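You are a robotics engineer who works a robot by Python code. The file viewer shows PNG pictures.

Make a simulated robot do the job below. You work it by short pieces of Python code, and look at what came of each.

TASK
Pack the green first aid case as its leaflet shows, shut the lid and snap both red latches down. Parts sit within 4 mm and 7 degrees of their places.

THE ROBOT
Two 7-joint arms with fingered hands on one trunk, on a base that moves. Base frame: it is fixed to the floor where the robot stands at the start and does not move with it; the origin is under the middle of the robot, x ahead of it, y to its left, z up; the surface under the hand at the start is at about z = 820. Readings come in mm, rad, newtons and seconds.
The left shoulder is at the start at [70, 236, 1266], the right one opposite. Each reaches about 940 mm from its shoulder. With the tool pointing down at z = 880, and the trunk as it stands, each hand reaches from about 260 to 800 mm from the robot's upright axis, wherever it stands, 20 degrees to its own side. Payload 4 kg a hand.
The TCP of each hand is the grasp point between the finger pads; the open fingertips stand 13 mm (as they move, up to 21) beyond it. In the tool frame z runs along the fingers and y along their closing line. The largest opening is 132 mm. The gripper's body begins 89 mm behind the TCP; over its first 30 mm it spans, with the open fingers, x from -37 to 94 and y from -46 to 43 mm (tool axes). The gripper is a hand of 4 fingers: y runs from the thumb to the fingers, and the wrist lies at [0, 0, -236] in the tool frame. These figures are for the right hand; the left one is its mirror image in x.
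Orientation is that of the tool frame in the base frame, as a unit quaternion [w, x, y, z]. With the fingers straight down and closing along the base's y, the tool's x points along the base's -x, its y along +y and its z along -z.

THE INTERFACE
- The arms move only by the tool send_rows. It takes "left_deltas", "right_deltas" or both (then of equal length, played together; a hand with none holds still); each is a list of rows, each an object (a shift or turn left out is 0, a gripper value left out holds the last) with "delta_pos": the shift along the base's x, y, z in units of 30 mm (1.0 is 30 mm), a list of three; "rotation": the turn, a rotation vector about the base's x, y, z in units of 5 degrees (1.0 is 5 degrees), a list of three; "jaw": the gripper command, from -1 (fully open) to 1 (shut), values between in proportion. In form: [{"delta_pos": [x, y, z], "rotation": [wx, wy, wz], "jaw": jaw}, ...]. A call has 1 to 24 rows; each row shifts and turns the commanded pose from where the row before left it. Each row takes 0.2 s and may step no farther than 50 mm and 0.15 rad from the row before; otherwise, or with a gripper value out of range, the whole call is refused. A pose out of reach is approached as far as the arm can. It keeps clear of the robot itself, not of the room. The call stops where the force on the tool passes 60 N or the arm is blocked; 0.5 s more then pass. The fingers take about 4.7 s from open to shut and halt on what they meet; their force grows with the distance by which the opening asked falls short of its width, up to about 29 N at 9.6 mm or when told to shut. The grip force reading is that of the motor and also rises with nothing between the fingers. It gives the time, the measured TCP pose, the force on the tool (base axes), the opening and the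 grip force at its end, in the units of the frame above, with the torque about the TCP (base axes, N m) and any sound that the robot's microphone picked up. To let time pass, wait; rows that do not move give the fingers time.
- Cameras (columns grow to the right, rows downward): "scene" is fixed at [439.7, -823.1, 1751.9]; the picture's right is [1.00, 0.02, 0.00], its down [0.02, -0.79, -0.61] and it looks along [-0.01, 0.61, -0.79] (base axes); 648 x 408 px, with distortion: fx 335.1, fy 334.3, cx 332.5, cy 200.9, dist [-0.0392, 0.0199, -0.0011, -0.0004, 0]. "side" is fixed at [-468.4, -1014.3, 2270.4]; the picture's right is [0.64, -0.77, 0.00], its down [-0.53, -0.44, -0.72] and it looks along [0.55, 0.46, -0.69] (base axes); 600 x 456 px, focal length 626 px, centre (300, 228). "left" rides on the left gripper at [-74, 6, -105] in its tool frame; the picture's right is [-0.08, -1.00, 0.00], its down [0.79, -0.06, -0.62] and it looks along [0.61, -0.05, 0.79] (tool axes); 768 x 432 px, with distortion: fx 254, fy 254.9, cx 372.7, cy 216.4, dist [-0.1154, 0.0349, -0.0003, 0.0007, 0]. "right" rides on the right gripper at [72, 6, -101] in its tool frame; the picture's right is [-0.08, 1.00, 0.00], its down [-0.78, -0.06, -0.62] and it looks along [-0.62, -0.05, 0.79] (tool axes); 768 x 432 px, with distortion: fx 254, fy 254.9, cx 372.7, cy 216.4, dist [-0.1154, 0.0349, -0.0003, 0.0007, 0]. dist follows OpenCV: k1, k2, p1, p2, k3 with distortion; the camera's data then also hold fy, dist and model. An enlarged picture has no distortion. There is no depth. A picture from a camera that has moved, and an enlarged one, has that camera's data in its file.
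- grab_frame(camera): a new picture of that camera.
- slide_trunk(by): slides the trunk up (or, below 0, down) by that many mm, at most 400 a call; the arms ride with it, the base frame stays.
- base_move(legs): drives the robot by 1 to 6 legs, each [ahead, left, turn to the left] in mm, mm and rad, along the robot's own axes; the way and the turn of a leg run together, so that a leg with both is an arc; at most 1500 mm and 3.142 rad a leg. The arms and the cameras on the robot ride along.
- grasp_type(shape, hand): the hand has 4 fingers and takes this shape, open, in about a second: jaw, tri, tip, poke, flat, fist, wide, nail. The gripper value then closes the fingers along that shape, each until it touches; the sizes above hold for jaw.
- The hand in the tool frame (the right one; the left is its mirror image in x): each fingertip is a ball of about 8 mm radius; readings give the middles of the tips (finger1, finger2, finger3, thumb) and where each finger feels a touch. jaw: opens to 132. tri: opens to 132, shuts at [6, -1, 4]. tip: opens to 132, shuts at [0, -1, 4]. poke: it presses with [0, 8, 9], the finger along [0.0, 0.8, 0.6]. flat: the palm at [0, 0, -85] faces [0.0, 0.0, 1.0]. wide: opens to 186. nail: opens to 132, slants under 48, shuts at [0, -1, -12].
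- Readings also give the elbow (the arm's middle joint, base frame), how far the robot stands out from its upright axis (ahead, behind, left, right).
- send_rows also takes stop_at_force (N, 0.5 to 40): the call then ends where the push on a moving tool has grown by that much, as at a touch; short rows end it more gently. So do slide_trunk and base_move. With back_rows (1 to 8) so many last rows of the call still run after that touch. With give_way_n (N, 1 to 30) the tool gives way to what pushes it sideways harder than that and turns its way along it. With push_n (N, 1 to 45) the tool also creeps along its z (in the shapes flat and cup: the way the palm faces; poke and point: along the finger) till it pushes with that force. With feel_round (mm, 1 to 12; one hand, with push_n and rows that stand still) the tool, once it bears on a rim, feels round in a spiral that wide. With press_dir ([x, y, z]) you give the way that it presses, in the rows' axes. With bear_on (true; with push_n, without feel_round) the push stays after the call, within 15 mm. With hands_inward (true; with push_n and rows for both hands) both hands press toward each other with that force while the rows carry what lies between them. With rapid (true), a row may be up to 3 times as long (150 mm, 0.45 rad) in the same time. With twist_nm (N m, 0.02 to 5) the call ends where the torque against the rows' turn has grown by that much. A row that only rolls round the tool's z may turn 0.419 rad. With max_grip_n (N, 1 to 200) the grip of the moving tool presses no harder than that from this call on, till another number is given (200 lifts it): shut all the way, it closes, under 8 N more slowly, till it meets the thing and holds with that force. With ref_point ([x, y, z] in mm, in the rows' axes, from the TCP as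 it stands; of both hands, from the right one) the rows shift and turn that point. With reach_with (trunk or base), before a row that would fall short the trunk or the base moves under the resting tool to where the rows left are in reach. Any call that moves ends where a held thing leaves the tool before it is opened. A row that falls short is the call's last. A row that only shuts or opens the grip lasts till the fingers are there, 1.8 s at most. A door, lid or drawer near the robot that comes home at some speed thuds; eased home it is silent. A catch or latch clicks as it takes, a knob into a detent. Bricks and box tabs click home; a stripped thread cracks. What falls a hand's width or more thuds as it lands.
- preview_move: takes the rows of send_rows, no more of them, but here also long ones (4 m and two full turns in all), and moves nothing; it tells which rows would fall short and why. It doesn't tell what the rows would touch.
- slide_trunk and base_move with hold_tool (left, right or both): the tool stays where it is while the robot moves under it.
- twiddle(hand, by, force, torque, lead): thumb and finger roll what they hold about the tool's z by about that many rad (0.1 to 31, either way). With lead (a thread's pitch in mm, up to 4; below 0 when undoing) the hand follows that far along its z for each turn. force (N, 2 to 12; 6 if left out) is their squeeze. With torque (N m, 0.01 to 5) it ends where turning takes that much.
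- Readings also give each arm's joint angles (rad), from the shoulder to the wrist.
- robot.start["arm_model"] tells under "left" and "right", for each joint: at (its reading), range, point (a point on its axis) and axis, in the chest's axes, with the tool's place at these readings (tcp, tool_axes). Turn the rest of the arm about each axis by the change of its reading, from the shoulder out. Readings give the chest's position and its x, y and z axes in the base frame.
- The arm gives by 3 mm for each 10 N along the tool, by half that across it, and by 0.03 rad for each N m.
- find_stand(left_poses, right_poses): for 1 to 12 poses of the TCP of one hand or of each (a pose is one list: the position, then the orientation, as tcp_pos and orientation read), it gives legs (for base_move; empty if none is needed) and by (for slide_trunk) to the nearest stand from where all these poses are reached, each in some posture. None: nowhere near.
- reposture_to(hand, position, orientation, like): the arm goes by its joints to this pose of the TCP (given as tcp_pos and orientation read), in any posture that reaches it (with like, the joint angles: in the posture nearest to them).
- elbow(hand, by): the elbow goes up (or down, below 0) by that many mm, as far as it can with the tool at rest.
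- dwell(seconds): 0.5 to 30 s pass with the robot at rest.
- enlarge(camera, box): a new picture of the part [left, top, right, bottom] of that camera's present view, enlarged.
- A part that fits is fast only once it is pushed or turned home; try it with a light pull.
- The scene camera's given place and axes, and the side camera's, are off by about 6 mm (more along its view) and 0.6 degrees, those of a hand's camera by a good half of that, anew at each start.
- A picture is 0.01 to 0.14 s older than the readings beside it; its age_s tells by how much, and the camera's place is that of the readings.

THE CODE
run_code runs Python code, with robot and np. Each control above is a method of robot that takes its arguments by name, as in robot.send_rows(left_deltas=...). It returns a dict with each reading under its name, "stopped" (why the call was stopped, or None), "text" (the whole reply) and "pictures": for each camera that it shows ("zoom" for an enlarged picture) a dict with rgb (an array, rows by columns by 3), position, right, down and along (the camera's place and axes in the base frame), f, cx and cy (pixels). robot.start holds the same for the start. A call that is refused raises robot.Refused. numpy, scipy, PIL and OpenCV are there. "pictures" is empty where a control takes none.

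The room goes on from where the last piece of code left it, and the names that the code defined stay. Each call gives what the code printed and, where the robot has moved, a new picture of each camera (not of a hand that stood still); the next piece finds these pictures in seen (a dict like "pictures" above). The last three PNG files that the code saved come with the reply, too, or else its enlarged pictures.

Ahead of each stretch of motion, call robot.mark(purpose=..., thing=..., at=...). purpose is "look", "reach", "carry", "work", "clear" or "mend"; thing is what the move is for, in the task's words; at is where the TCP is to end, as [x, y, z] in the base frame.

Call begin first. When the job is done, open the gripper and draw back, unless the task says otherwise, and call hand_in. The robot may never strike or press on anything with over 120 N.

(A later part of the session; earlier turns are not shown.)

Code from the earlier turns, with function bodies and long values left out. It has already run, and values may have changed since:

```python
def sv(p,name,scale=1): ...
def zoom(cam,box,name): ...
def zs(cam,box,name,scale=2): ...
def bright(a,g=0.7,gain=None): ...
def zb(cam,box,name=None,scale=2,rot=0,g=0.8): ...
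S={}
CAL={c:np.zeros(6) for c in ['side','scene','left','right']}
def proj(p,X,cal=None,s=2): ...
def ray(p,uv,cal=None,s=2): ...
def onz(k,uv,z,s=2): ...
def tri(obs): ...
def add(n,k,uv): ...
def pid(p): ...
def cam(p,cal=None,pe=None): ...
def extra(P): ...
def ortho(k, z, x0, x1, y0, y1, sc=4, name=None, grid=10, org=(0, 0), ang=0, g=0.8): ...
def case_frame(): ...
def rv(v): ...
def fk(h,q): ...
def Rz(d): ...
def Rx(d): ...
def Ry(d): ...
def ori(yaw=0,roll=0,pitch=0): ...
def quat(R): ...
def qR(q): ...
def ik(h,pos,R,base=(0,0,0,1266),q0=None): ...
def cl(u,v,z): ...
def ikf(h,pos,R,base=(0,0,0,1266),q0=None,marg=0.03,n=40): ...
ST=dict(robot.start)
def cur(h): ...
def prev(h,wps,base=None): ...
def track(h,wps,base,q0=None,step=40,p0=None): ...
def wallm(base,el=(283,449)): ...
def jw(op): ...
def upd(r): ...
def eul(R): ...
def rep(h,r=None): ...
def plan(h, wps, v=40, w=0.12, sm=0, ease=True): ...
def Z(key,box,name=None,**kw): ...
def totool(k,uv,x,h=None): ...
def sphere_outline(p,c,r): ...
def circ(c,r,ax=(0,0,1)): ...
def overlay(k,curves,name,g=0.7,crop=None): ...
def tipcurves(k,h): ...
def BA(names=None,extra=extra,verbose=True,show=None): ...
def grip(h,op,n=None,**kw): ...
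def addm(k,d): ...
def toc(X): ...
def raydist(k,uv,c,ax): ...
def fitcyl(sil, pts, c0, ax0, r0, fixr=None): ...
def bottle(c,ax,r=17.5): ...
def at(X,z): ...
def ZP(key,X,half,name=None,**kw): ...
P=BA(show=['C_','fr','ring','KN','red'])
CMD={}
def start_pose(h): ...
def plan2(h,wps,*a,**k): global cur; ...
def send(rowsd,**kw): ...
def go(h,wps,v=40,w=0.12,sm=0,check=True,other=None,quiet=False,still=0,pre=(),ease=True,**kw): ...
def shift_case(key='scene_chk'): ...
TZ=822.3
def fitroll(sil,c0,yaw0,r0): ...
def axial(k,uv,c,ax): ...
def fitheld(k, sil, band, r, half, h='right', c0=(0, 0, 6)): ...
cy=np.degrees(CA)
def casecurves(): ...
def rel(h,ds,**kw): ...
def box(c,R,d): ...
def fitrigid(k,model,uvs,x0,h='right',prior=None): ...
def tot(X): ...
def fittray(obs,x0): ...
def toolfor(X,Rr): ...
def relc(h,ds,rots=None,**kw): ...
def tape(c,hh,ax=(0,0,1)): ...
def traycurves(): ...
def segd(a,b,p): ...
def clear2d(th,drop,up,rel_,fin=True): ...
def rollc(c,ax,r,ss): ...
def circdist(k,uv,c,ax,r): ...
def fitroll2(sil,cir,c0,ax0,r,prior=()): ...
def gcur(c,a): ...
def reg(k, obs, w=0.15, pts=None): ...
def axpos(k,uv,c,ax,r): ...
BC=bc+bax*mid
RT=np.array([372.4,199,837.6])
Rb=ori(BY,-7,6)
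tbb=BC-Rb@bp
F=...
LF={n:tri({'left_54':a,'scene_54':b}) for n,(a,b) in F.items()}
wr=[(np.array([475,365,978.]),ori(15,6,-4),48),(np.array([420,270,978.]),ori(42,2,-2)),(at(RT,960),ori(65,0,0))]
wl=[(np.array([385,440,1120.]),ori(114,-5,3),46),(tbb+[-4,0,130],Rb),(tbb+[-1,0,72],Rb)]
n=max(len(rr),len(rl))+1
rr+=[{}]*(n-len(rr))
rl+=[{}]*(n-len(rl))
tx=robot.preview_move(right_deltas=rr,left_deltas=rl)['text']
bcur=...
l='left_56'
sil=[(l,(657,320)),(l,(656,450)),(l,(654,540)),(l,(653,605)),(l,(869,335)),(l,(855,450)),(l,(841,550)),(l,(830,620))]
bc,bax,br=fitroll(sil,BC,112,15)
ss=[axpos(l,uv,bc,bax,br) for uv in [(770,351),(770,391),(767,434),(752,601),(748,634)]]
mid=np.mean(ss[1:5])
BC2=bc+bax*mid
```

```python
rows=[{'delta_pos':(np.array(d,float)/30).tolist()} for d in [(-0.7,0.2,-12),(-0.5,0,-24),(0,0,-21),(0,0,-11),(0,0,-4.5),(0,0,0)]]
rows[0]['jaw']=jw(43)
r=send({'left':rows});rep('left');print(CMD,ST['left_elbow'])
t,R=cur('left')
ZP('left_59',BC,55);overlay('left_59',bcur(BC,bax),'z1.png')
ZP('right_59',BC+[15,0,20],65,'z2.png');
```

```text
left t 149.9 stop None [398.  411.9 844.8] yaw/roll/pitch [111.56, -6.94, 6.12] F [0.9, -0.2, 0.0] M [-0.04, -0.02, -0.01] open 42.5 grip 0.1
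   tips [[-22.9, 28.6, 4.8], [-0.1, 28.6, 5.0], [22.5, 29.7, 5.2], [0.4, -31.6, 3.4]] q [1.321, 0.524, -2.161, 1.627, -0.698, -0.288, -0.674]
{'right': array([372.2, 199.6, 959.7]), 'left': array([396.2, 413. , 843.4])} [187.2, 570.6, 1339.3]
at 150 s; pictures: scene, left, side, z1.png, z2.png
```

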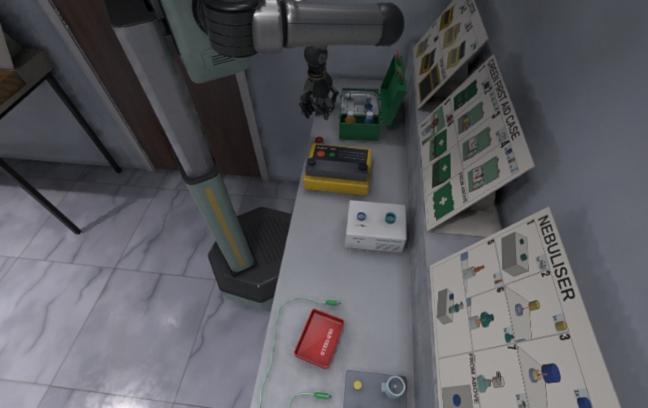

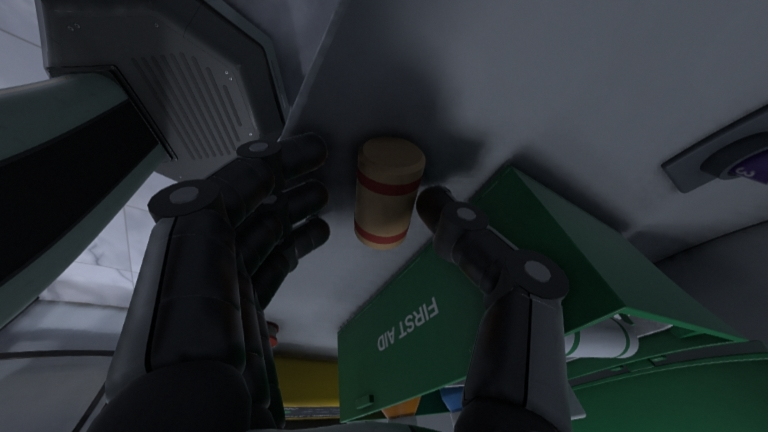

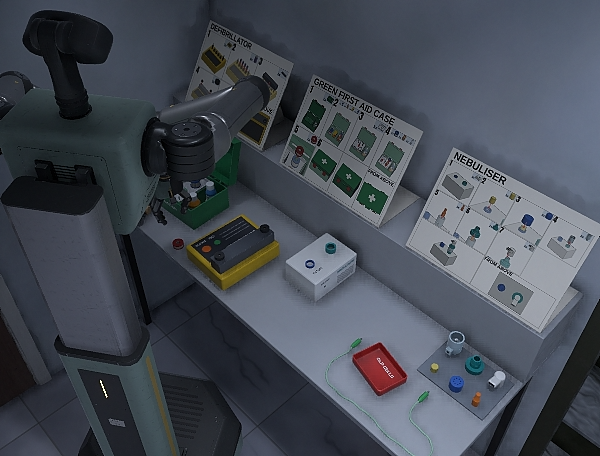

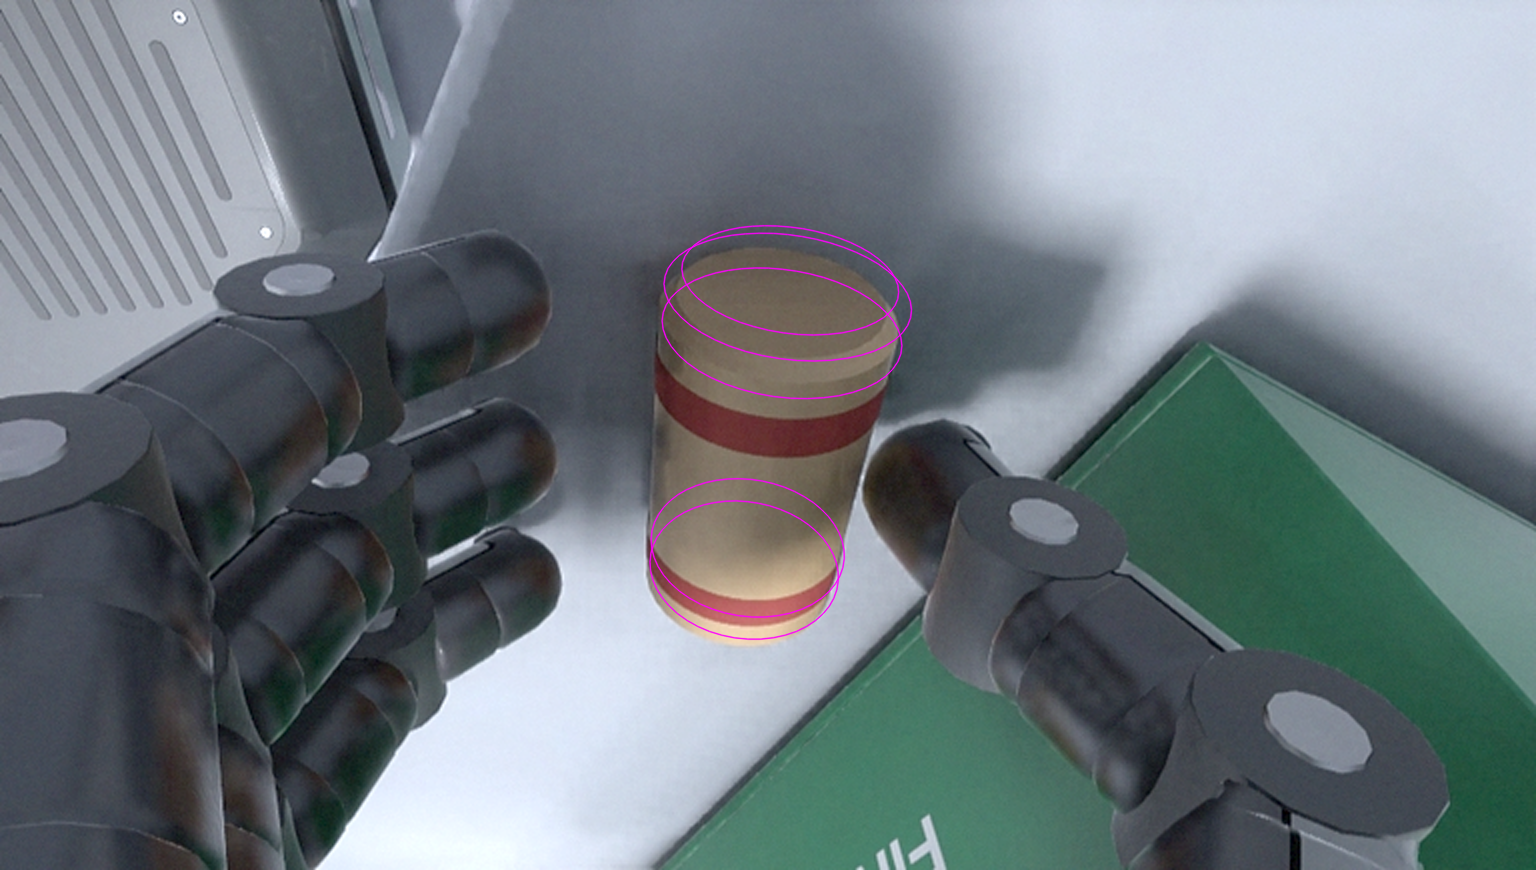

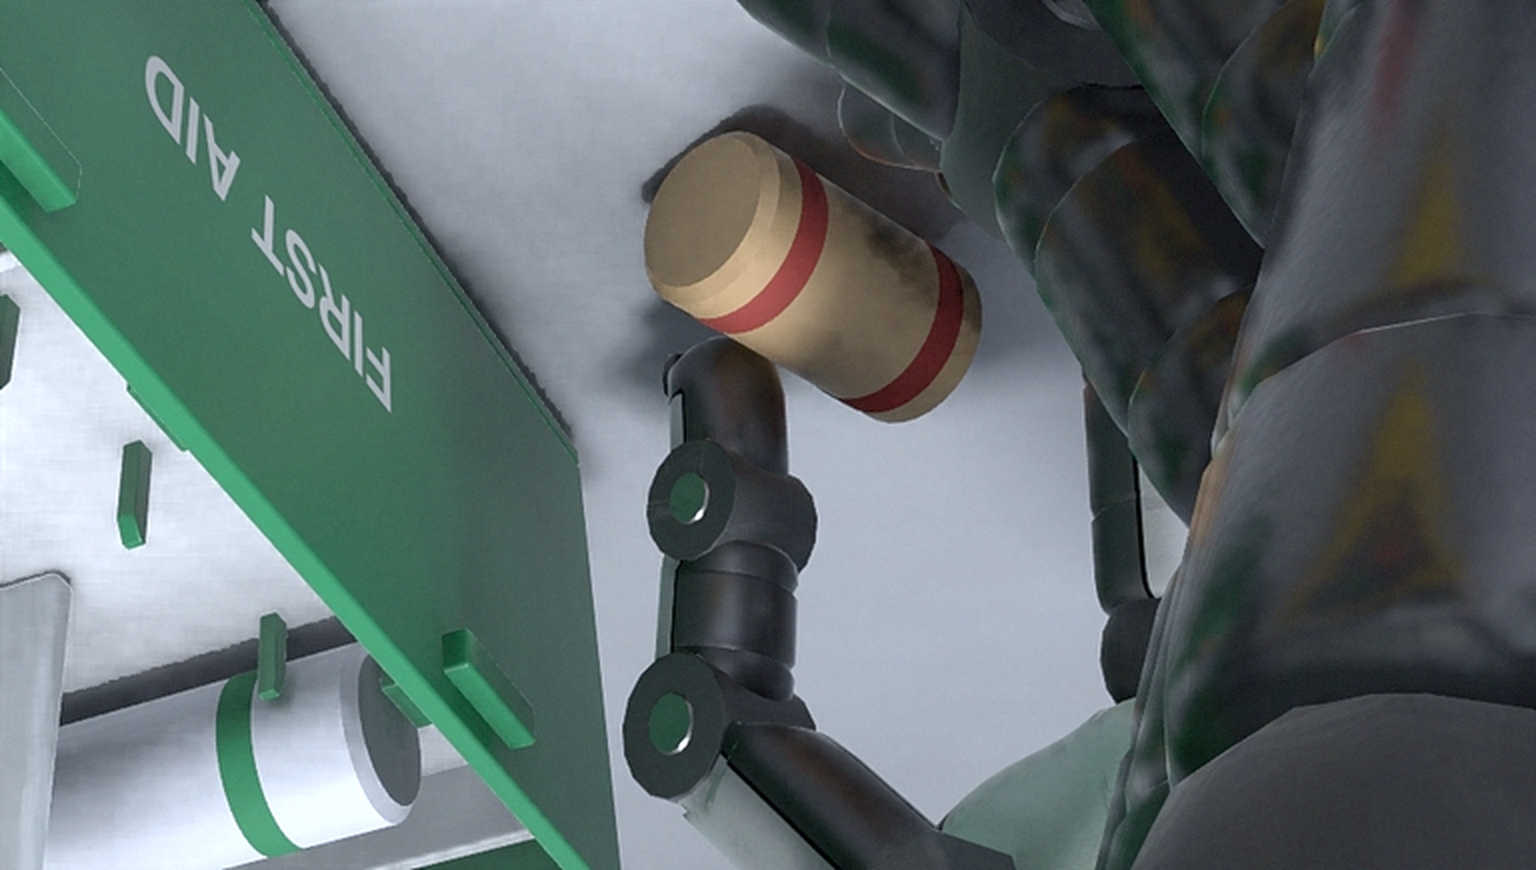

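```python
l='left_59'
sil=[(l,(658,310)),(l,(653,450)),(l,(647,560)),(l,(897,345)),(l,(868,455)),(l,(840,565))]
cir=[(l,(785,381),24,14.9),(l,(785,418),19,15),(l,(783,456),13.15,15),(l,(752,601),-13.15,15),(l,(750,626),-19,15),(l,(770,248),26,12.9)]
c,a=fitroll2(sil,cir,BC,bax,14.9,prior=[lambda c,a:a[2]*100])
print(c,a*100,R.T@(c-t),R.T@a*100)
c,a=fitroll2(sil,cir,BC,bax,14.9,prior=[lambda c,a:a[2]*100,lambda c,a:(c[2]-837.2)*3])
print(c,a*100,R.T@(c-t),R.T@a*100)
print('tips z',[(t+R@np.array(p))[2] for p in ST['left_fingertips']])
# check the camera against the finger tips
im=overlay(l,[circ(t+R@np.array(p),8.3,R@np.array([0.61,-0.05,0.79])) for p in ST['left_fingertips']],'z1.png')
```

```text
[0.1, -0.0, 0.2, 0.1, 0.0, 0.1, 0.0, 0.0, -0.1, 0.1, -0.2, -0.1, -0.0]
[405.  408.6 836. ] [-36.6  93.1  -0. ] [ 4.6 -4.2  9.9] [-99.4  -0.1 -10.6]
[-0.1, -0.2, 0.0, -0.1, -0.1, -0.1, 0.1, 0.1, -0.1, -0.2, -0.5, -0.4, 0.0, -0.1]
[404.4 409.3 837.2] [-36.7  93.    0. ] [ 3.9 -4.   8.7] [-99.4   0.  -10.7]
tips z [np.float64(834.1841737419393), np.float64(836.3990850103639), np.float64(838.4599421300582), np.float64(845.3041180538804)]
at 150 s; pictures: z1.png
```

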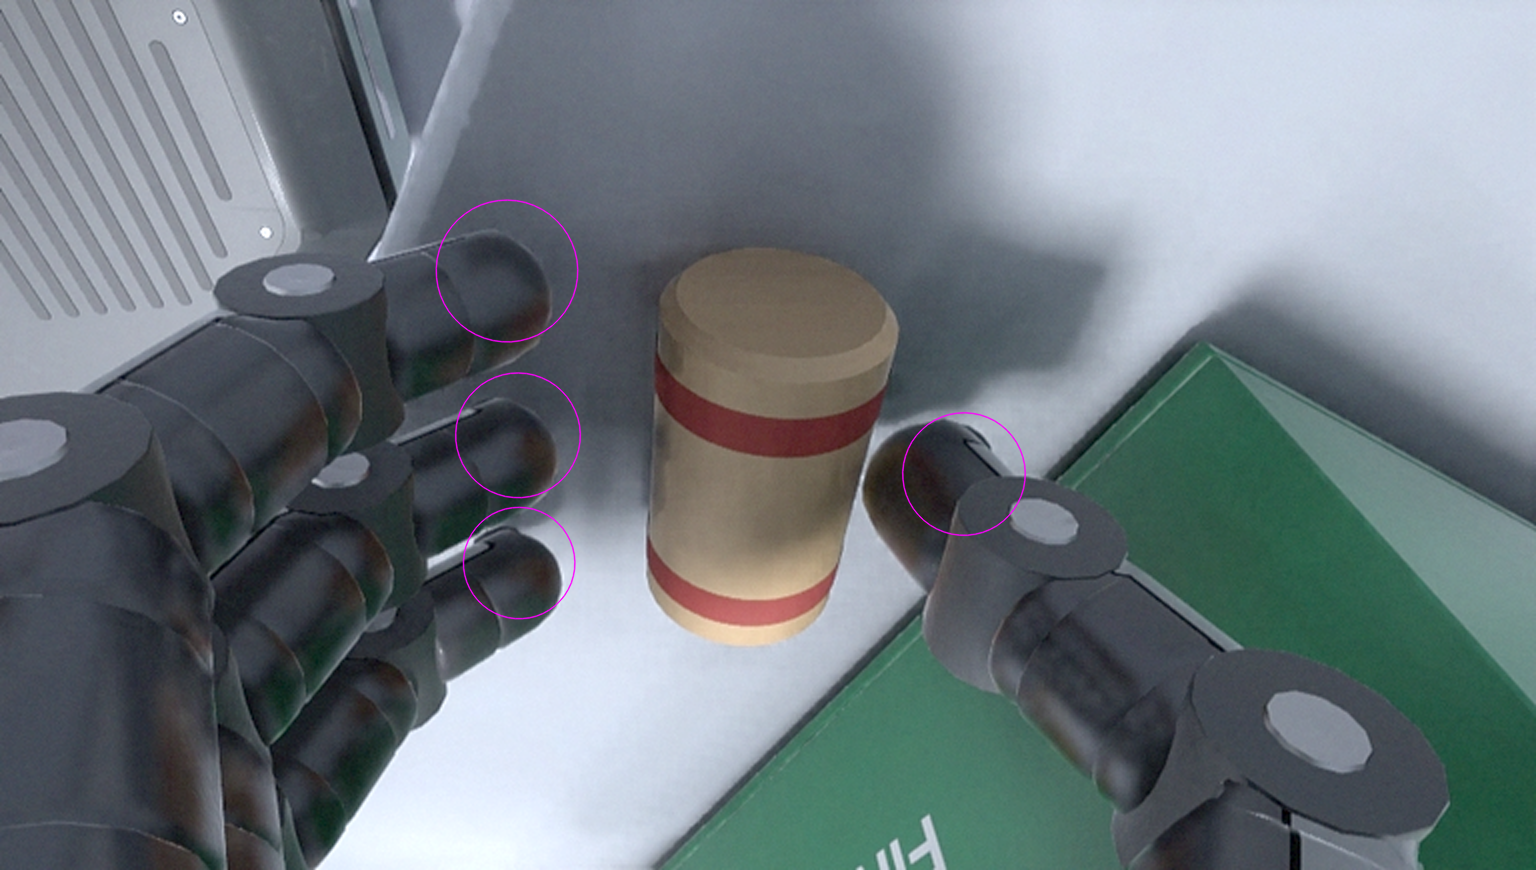

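```python
def tipcirc(k,h,r=8.3):
    p=S[k];t,R=p['st'][h];pos,_=cam(p);out=[]
    for q in p['tips'][h]:
        X=t+R@q;d=X-pos;out.append(circ(X,r,d/np.linalg.norm(d)))
    return out
overlay('right_45',tipcirc('right_45','right'),'z1.png')
overlay('right_59',tipcirc('right_59','left')+bcur(c,a),'z2.png')
ZP('scene_59',BC,50);overlay('scene_59',tipcirc('scene_59','left')+bcur(c,a),'z3.png');
print({k:np.round(v,4).tolist() for k,v in CAL.items()})
```

```text
{'side': [2.1471, 2.9043, 0.7769, -0.0005, 0.0015, -0.0032], 'scene': [-3.3269, -2.3494, 3.9484, -0.0026, 0.0058, 0.0111], 'left': [-1.3689, 0.2406, 11.4788, -0.0008, 0.0001, 0.0012], 'right': [0.3625, -0.0598, -12.8434, 0.0098, 0.004, 0.0003]}
at 150 s; pictures: z1.png, z2.png, z3.png
```

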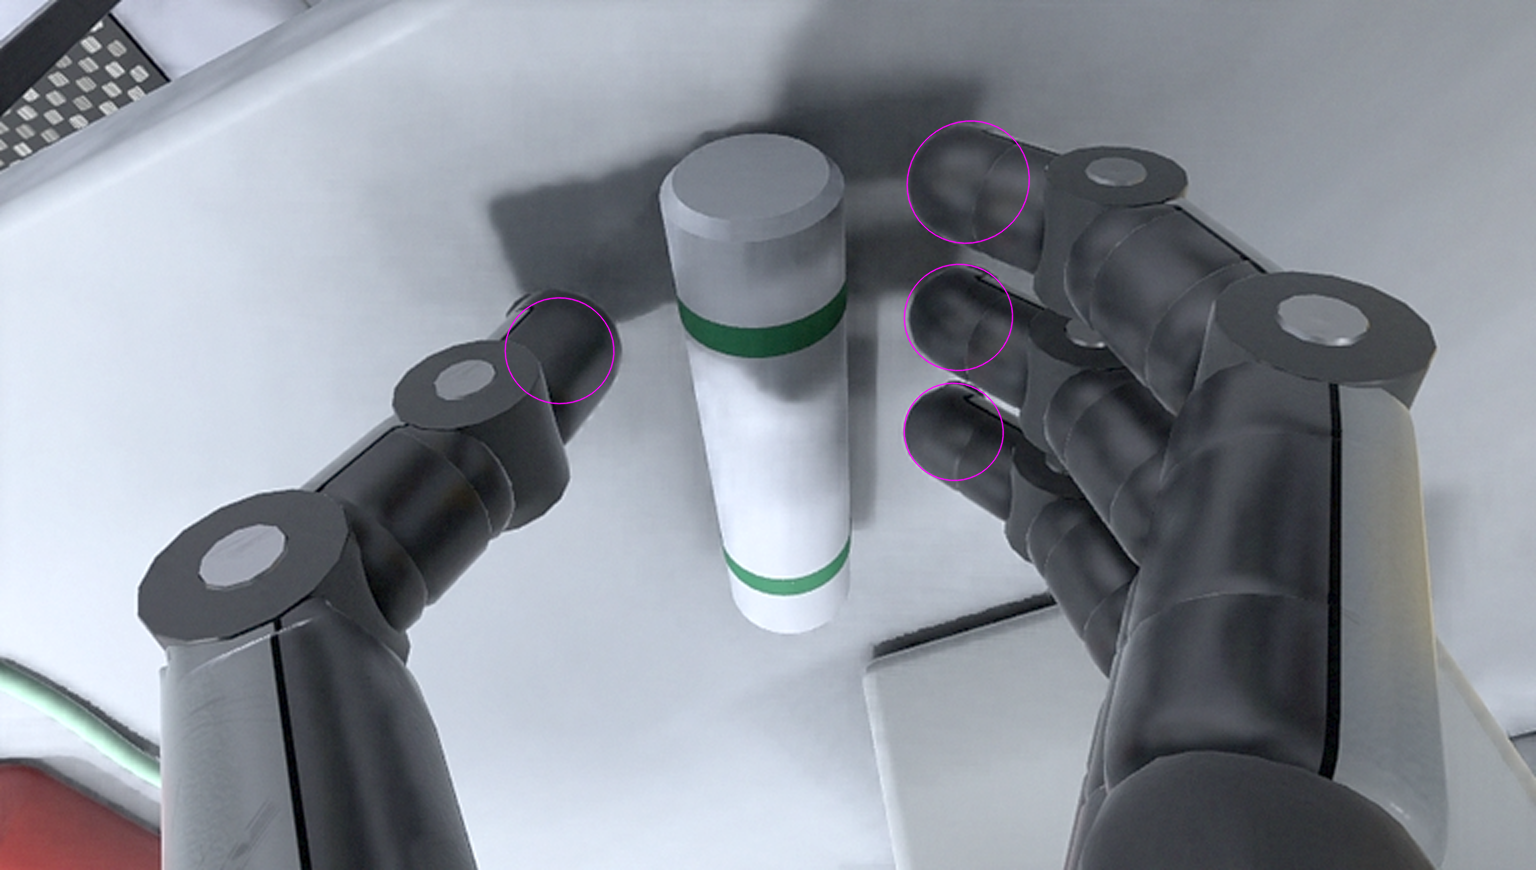

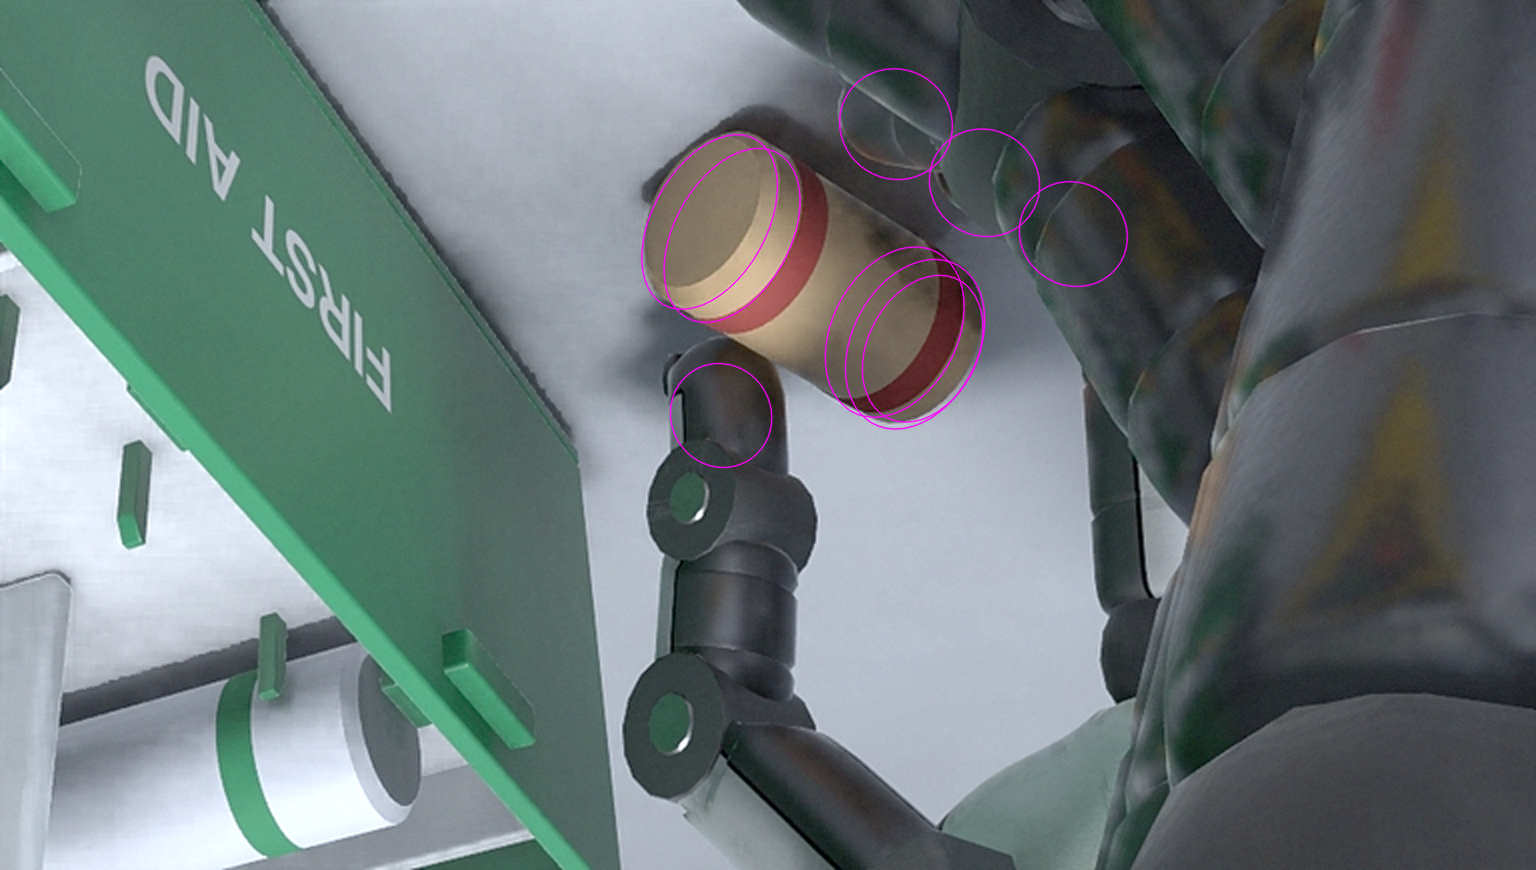

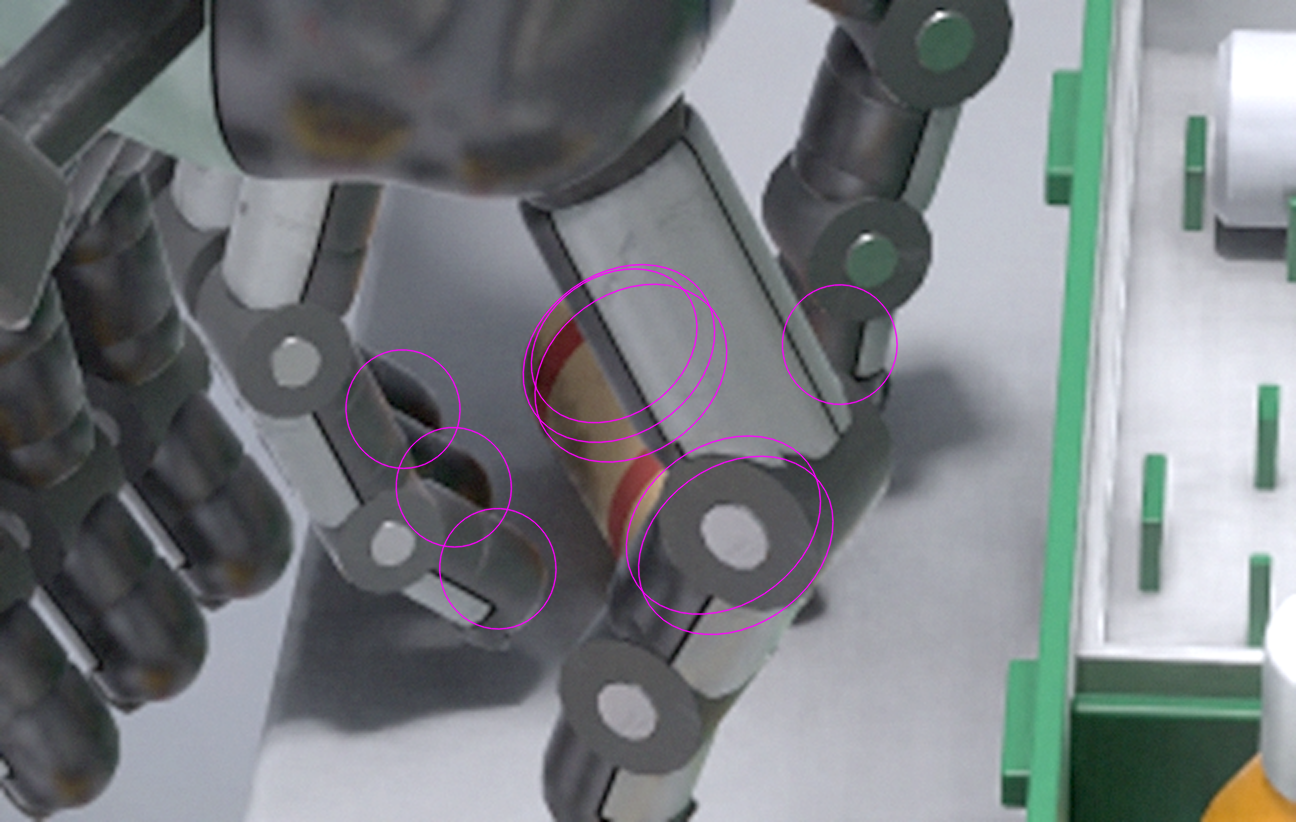

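```python
DL=np.array([2.7,3,-1.0])
d=R@np.array([-0.8,-3.5,0]);d[2]=-1.9
r=send({'left':[{'delta_pos':(d/30).tolist()},{'jaw':jw(18)},{},{}]},max_grip_n=9);rep('left')
t,R=cur('left')
ZP('left_60',BC,55,'z1.png')
ZP('right_60',BC+[15,0,20],65,'z2.png');
```

```text
left t 151.4 stop None [400.2 414.3 843.4] yaw/roll/pitch [111.56, -6.94, 6.12] F [-0.8, 0.4, 0.0] M [0.01, -0.01, -0.01] open 25.5 grip 9.1
   tips [[-22.7, 20.5, 4.9], [0.6, 21.5, 4.9], [23.6, 21.1, 5.3], [-0.8, -22.5, 4.8]] q [1.319, 0.522, -2.161, 1.613, -0.696, -0.279, -0.682]
   > left_mean force: [-0.27, -0.03, -0.32]
   > left_touch: [[-20.7, 15.0, 5.9], [0.2, 15.2, 6.4], [23.3, 15.4, 5.1], [-0.2, -14.6, 6.4]]
   > right_mean force: [0.16, -0.07, -0.02]
at 151 s; pictures: scene, left, side, z1.png, z2.png
```

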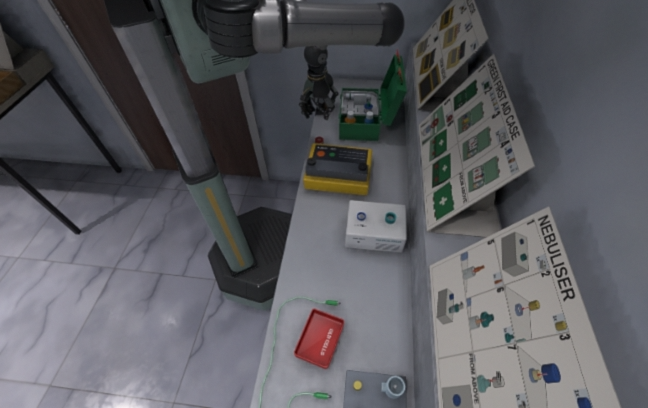

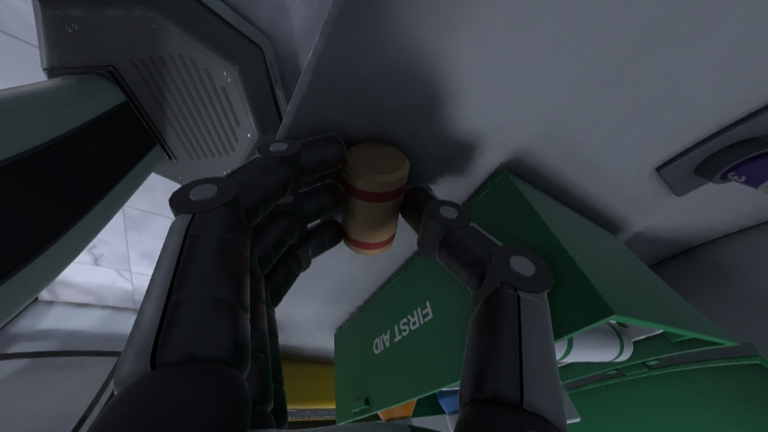

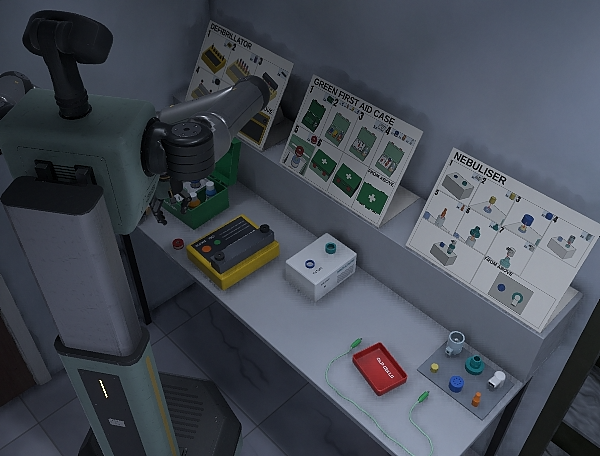

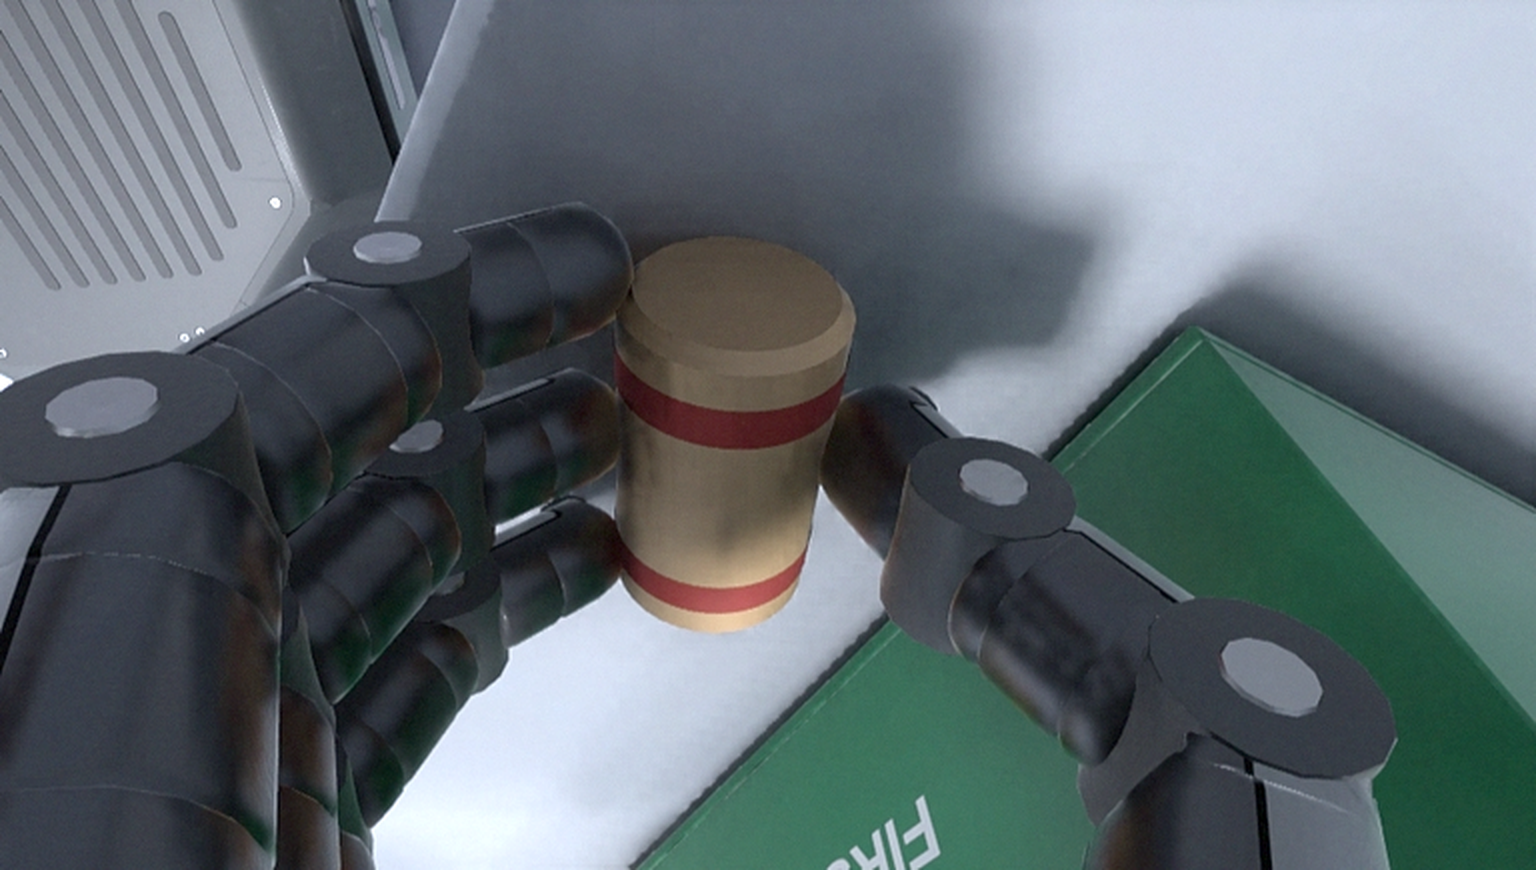

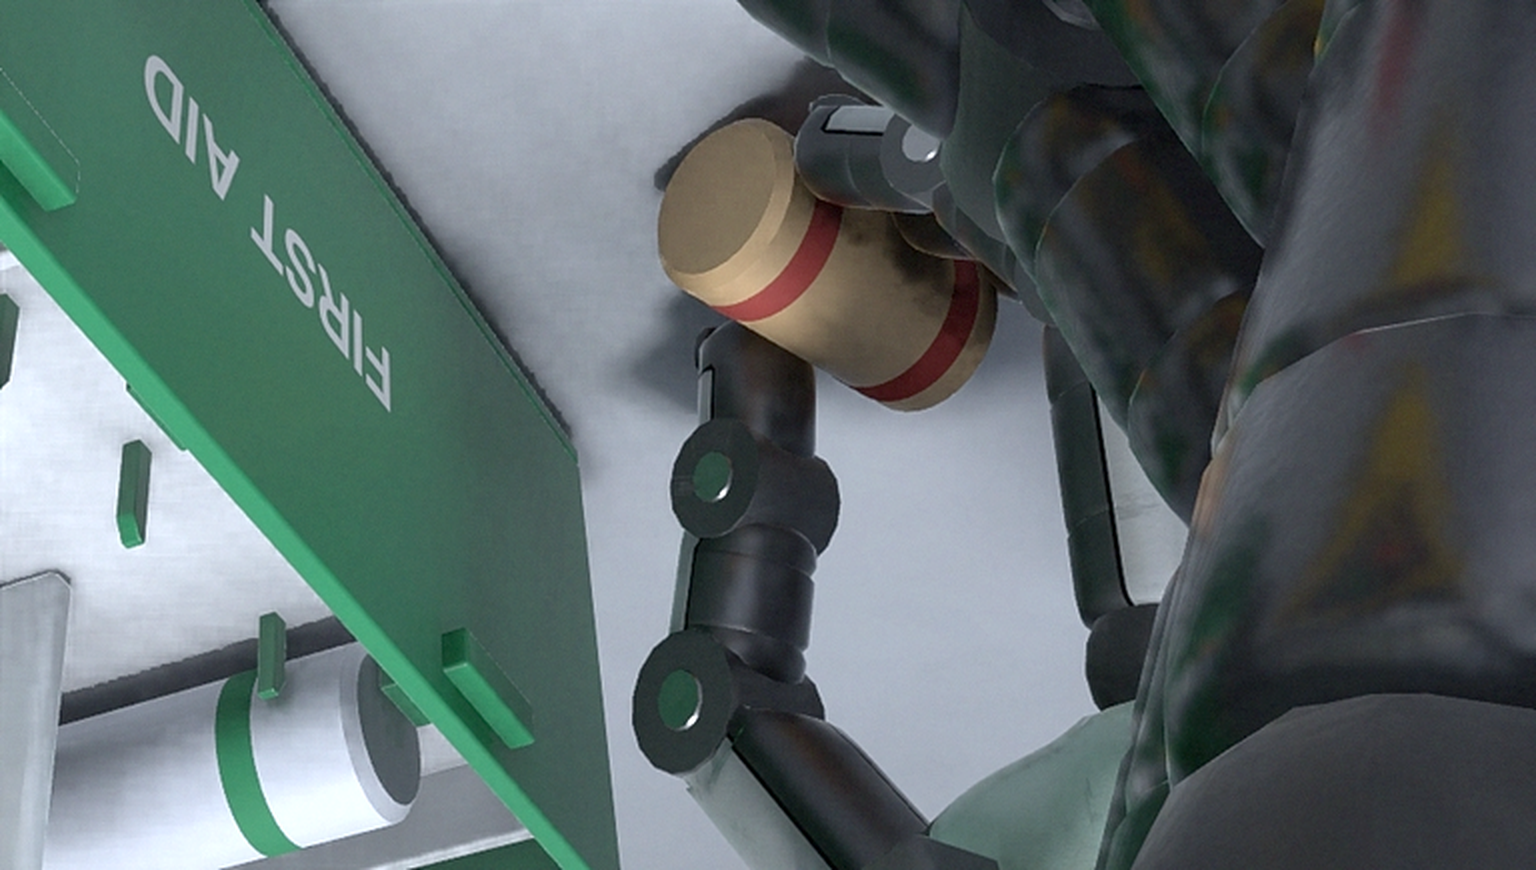

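```python
l='left_60'
sil=[(l,(615,310)),(l,(617,490)),(l,(620,560)),(l,(854,325)),(l,(819,495)),(l,(805,560))]
cir=[(l,(745,375),24,14.9),(l,(745,412),19,15),(l,(740,449),13.15,15),(l,(715,588),-13.15,15),(l,(715,613),-19,15),(l,(725,237),26,12.9)]
c,a=fitroll2(sil,cir,BC,bax,14.9,prior=[lambda c,a:a[2]*50,lambda c,a:(c[2]-837.2)*1])
bc_t=R.T@(c-t);bax_t=R.T@a;print(c,a*100,bc_t,bax_t*100,bc_t-DL)
Rq=ori(180+cy,0,6.1);print(Rz(cy).T@Rq@bax_t*100)
BS=cl(-37.35,-4.55,898);tq=BS-Rq@bc_t
for n,p in list(zip(['f1','f2','f3','th'],ST['left_fingertips']))+[('thdip',(0,-31,-16)),('thpip',(0,-49,-44)),('f1dip',(-23,36,-15))]: print(n,toc(tq+Rq@(np.array(p)+DL)))
wl=[(t+[-2,0,30],None),(t+[-2,-2,100],ori(120,-6,6)),(np.array([440,372,972.]),ori(148,-3,6)),(at(tq,970)+[-6,3,0],ori(174,0,6.1)),(tq+[-0.5,0,36],Rq)]
rows=plan2('left',wl,26,0.12,9,True);print(len(rows));print(np.array([toc(x) for x in plan.pts]))
print(robot.preview_move(left_deltas=rows)['text'])
print(prev('left',wl+[(tq,Rq)]))
```

```text
[-0.4, -0.2, -0.5, -0.3, -0.4, -0.5, 0.1, 0.1, -0.1, -0.5, -0.7, -0.7, 0.2, -0.9]
[399.3 408.1 836.3] [-37.3  92.8   0.4] [4.7 4.  7.2] [-99.4   0.6 -11.1] [2.  1.  8.2]
[-100.    -0.6    0.5]
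f1 [-62.3 -24.1 898.6]
f2 [-39.1 -25.1 901.1]
f3 [-16.2 -24.7 903.1]
th [-40.5  18.9 901.1]
thdip [-41.9  27.4 921.8]
thpip [-44.9  45.4 949.7]
f1dip [-64.7 -39.6 918.4]
15
[[-142.7   81.6  854.1]
 [-143.4   81.1  878.3]
 [-143.4   80.4  902.5]
 [-143.3   79.7  926.7]
 [-139.8   76.2  944.7]
 [-130.3   67.8  952. ]
 [-120.3   59.2  958.5]
 [-110.4   50.5  965. ]
 [-100.1   41.7  970.7]
 [ -88.2   32.3  971.5]
 [ -75.8   22.8  971.1]
 [ -63.4   13.2  970.6]
 [ -51.6    4.3  968.3]
 [ -45.1    0.3  950.1]
 [ -43.3   -0.6  940.6]]
every row is in reach
left fingertips at the last pose, as now bent (base frame): [[470.0, 307.0, 933.0], [493.0, 305.0, 936.0], [516.0, 304.0, 938.0], [495.0, 348.0, 937.0]]
Traceback (most recent call last):
  File "code103", line 12, in <module>
    print(prev('left',wl+[(tq,Rq)]))
          ~~~~^^^^^^^^^^^^^^^^^^^^^
  File "code14", line 10, in prev
    rows.append({'delta_pos':((p2-p)/30).tolist(),'rotation':(np.degrees(Rot.from_matrix(R2@R.T).as_rotvec())/5).tolist()})
                                                                                         ~~^~~~
ValueError: matmul: Input operand 0 does not have enough dimensions (has 0, gufunc core with signature (n?,k),(k,m?)->(n?,m?) requires 1)
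at 151 s; pictures: scene, side
```

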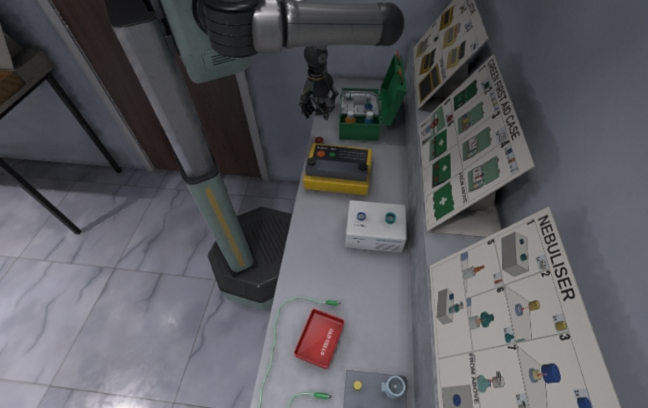

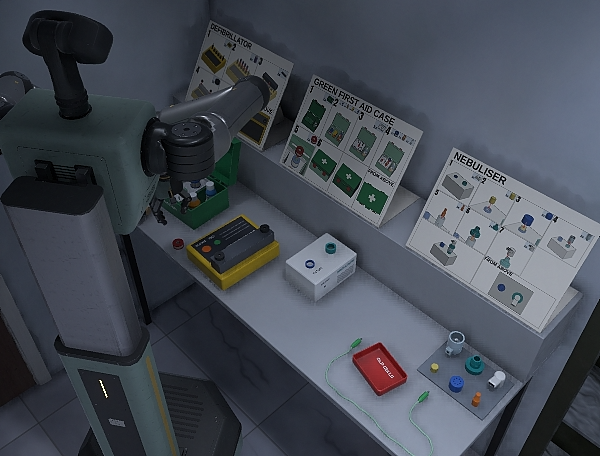

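```python
robot.mark(purpose='carry',thing='tan bandage',at=tq.tolist())
wl[-1]=(tq+[-0.5,0,33],Rq)
r=go('left',wl,v=25,sm=9,still=1);print(ST['left_elbow']);rep('right')
t,R=cur('left');c=t+R@bc_t;a=R@bax_t;print(toc(c),Rz(cy).T@a*100)
ZP('left_61',c+[0,0,-15],70);overlay('left_61',bcur(c,a)+traycurves(),'z1.png')
ZP('right_61',c+[0,0,-15],55);overlay('right_61',bcur(c,a)+traycurves(),'z2.png')
ZP('scene_61',c+[0,0,-15],55);overlay('scene_61',bcur(c,a)+traycurves(),'z3.png');
```

```text
16 rows; target [494.2 327.6 937.6] cmd [493.9 327.8 937.2]
left t 154.9 stop None [494.9 325.8 938.6] yaw/roll/pitch [177.02, -0.04, 5.85] F [0.1, 0.6, 0.5] M [0.0, -0.01, 0.02] open 25.3 grip 9.0
   tips [[-22.7, 20.5, 4.9], [0.6, 21.5, 4.9], [23.6, 21.1, 5.3], [-0.8, -22.5, 4.8]] q [1.374, 0.239, -1.866, 1.484, -1.133, -0.23, 0.67]
   > left_touch: [[-20.7, 15.4, 5.7], [0.2, 15.2, 5.7], [23.5, 15.3, 6.0], [-0.2, -14.5, 5.7]]
[264.0, 504.9, 1356.0]
right t 154.9 stop None [373.1 196.9 961.4] yaw/roll/pitch [65.09, 0.22, 0.13] F [-0.3, -0.6, 0.6] M [-0.02, 0.0, -0.03] open 46.8 grip 0.1
   tips [[22.6, 31.4, 5.1], [-0.5, 32.6, 5.8], [-23.2, 32.4, 6.8], [-0.2, -34.2, 4.3]] q [1.452, 0.236, -1.983, 1.998, -1.208, -0.283, 1.103]
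   > left_touch: [[-20.7, 15.4, 5.7], [0.2, 15.2, 5.7], [23.5, 15.3, 6.0], [-0.2, -14.5, 5.7]]
[-37.1  -6.4 931.9] [-100.    -0.3    0.9]
at 155 s; pictures: scene, left, side, z1.png, z2.png, z3.png
```

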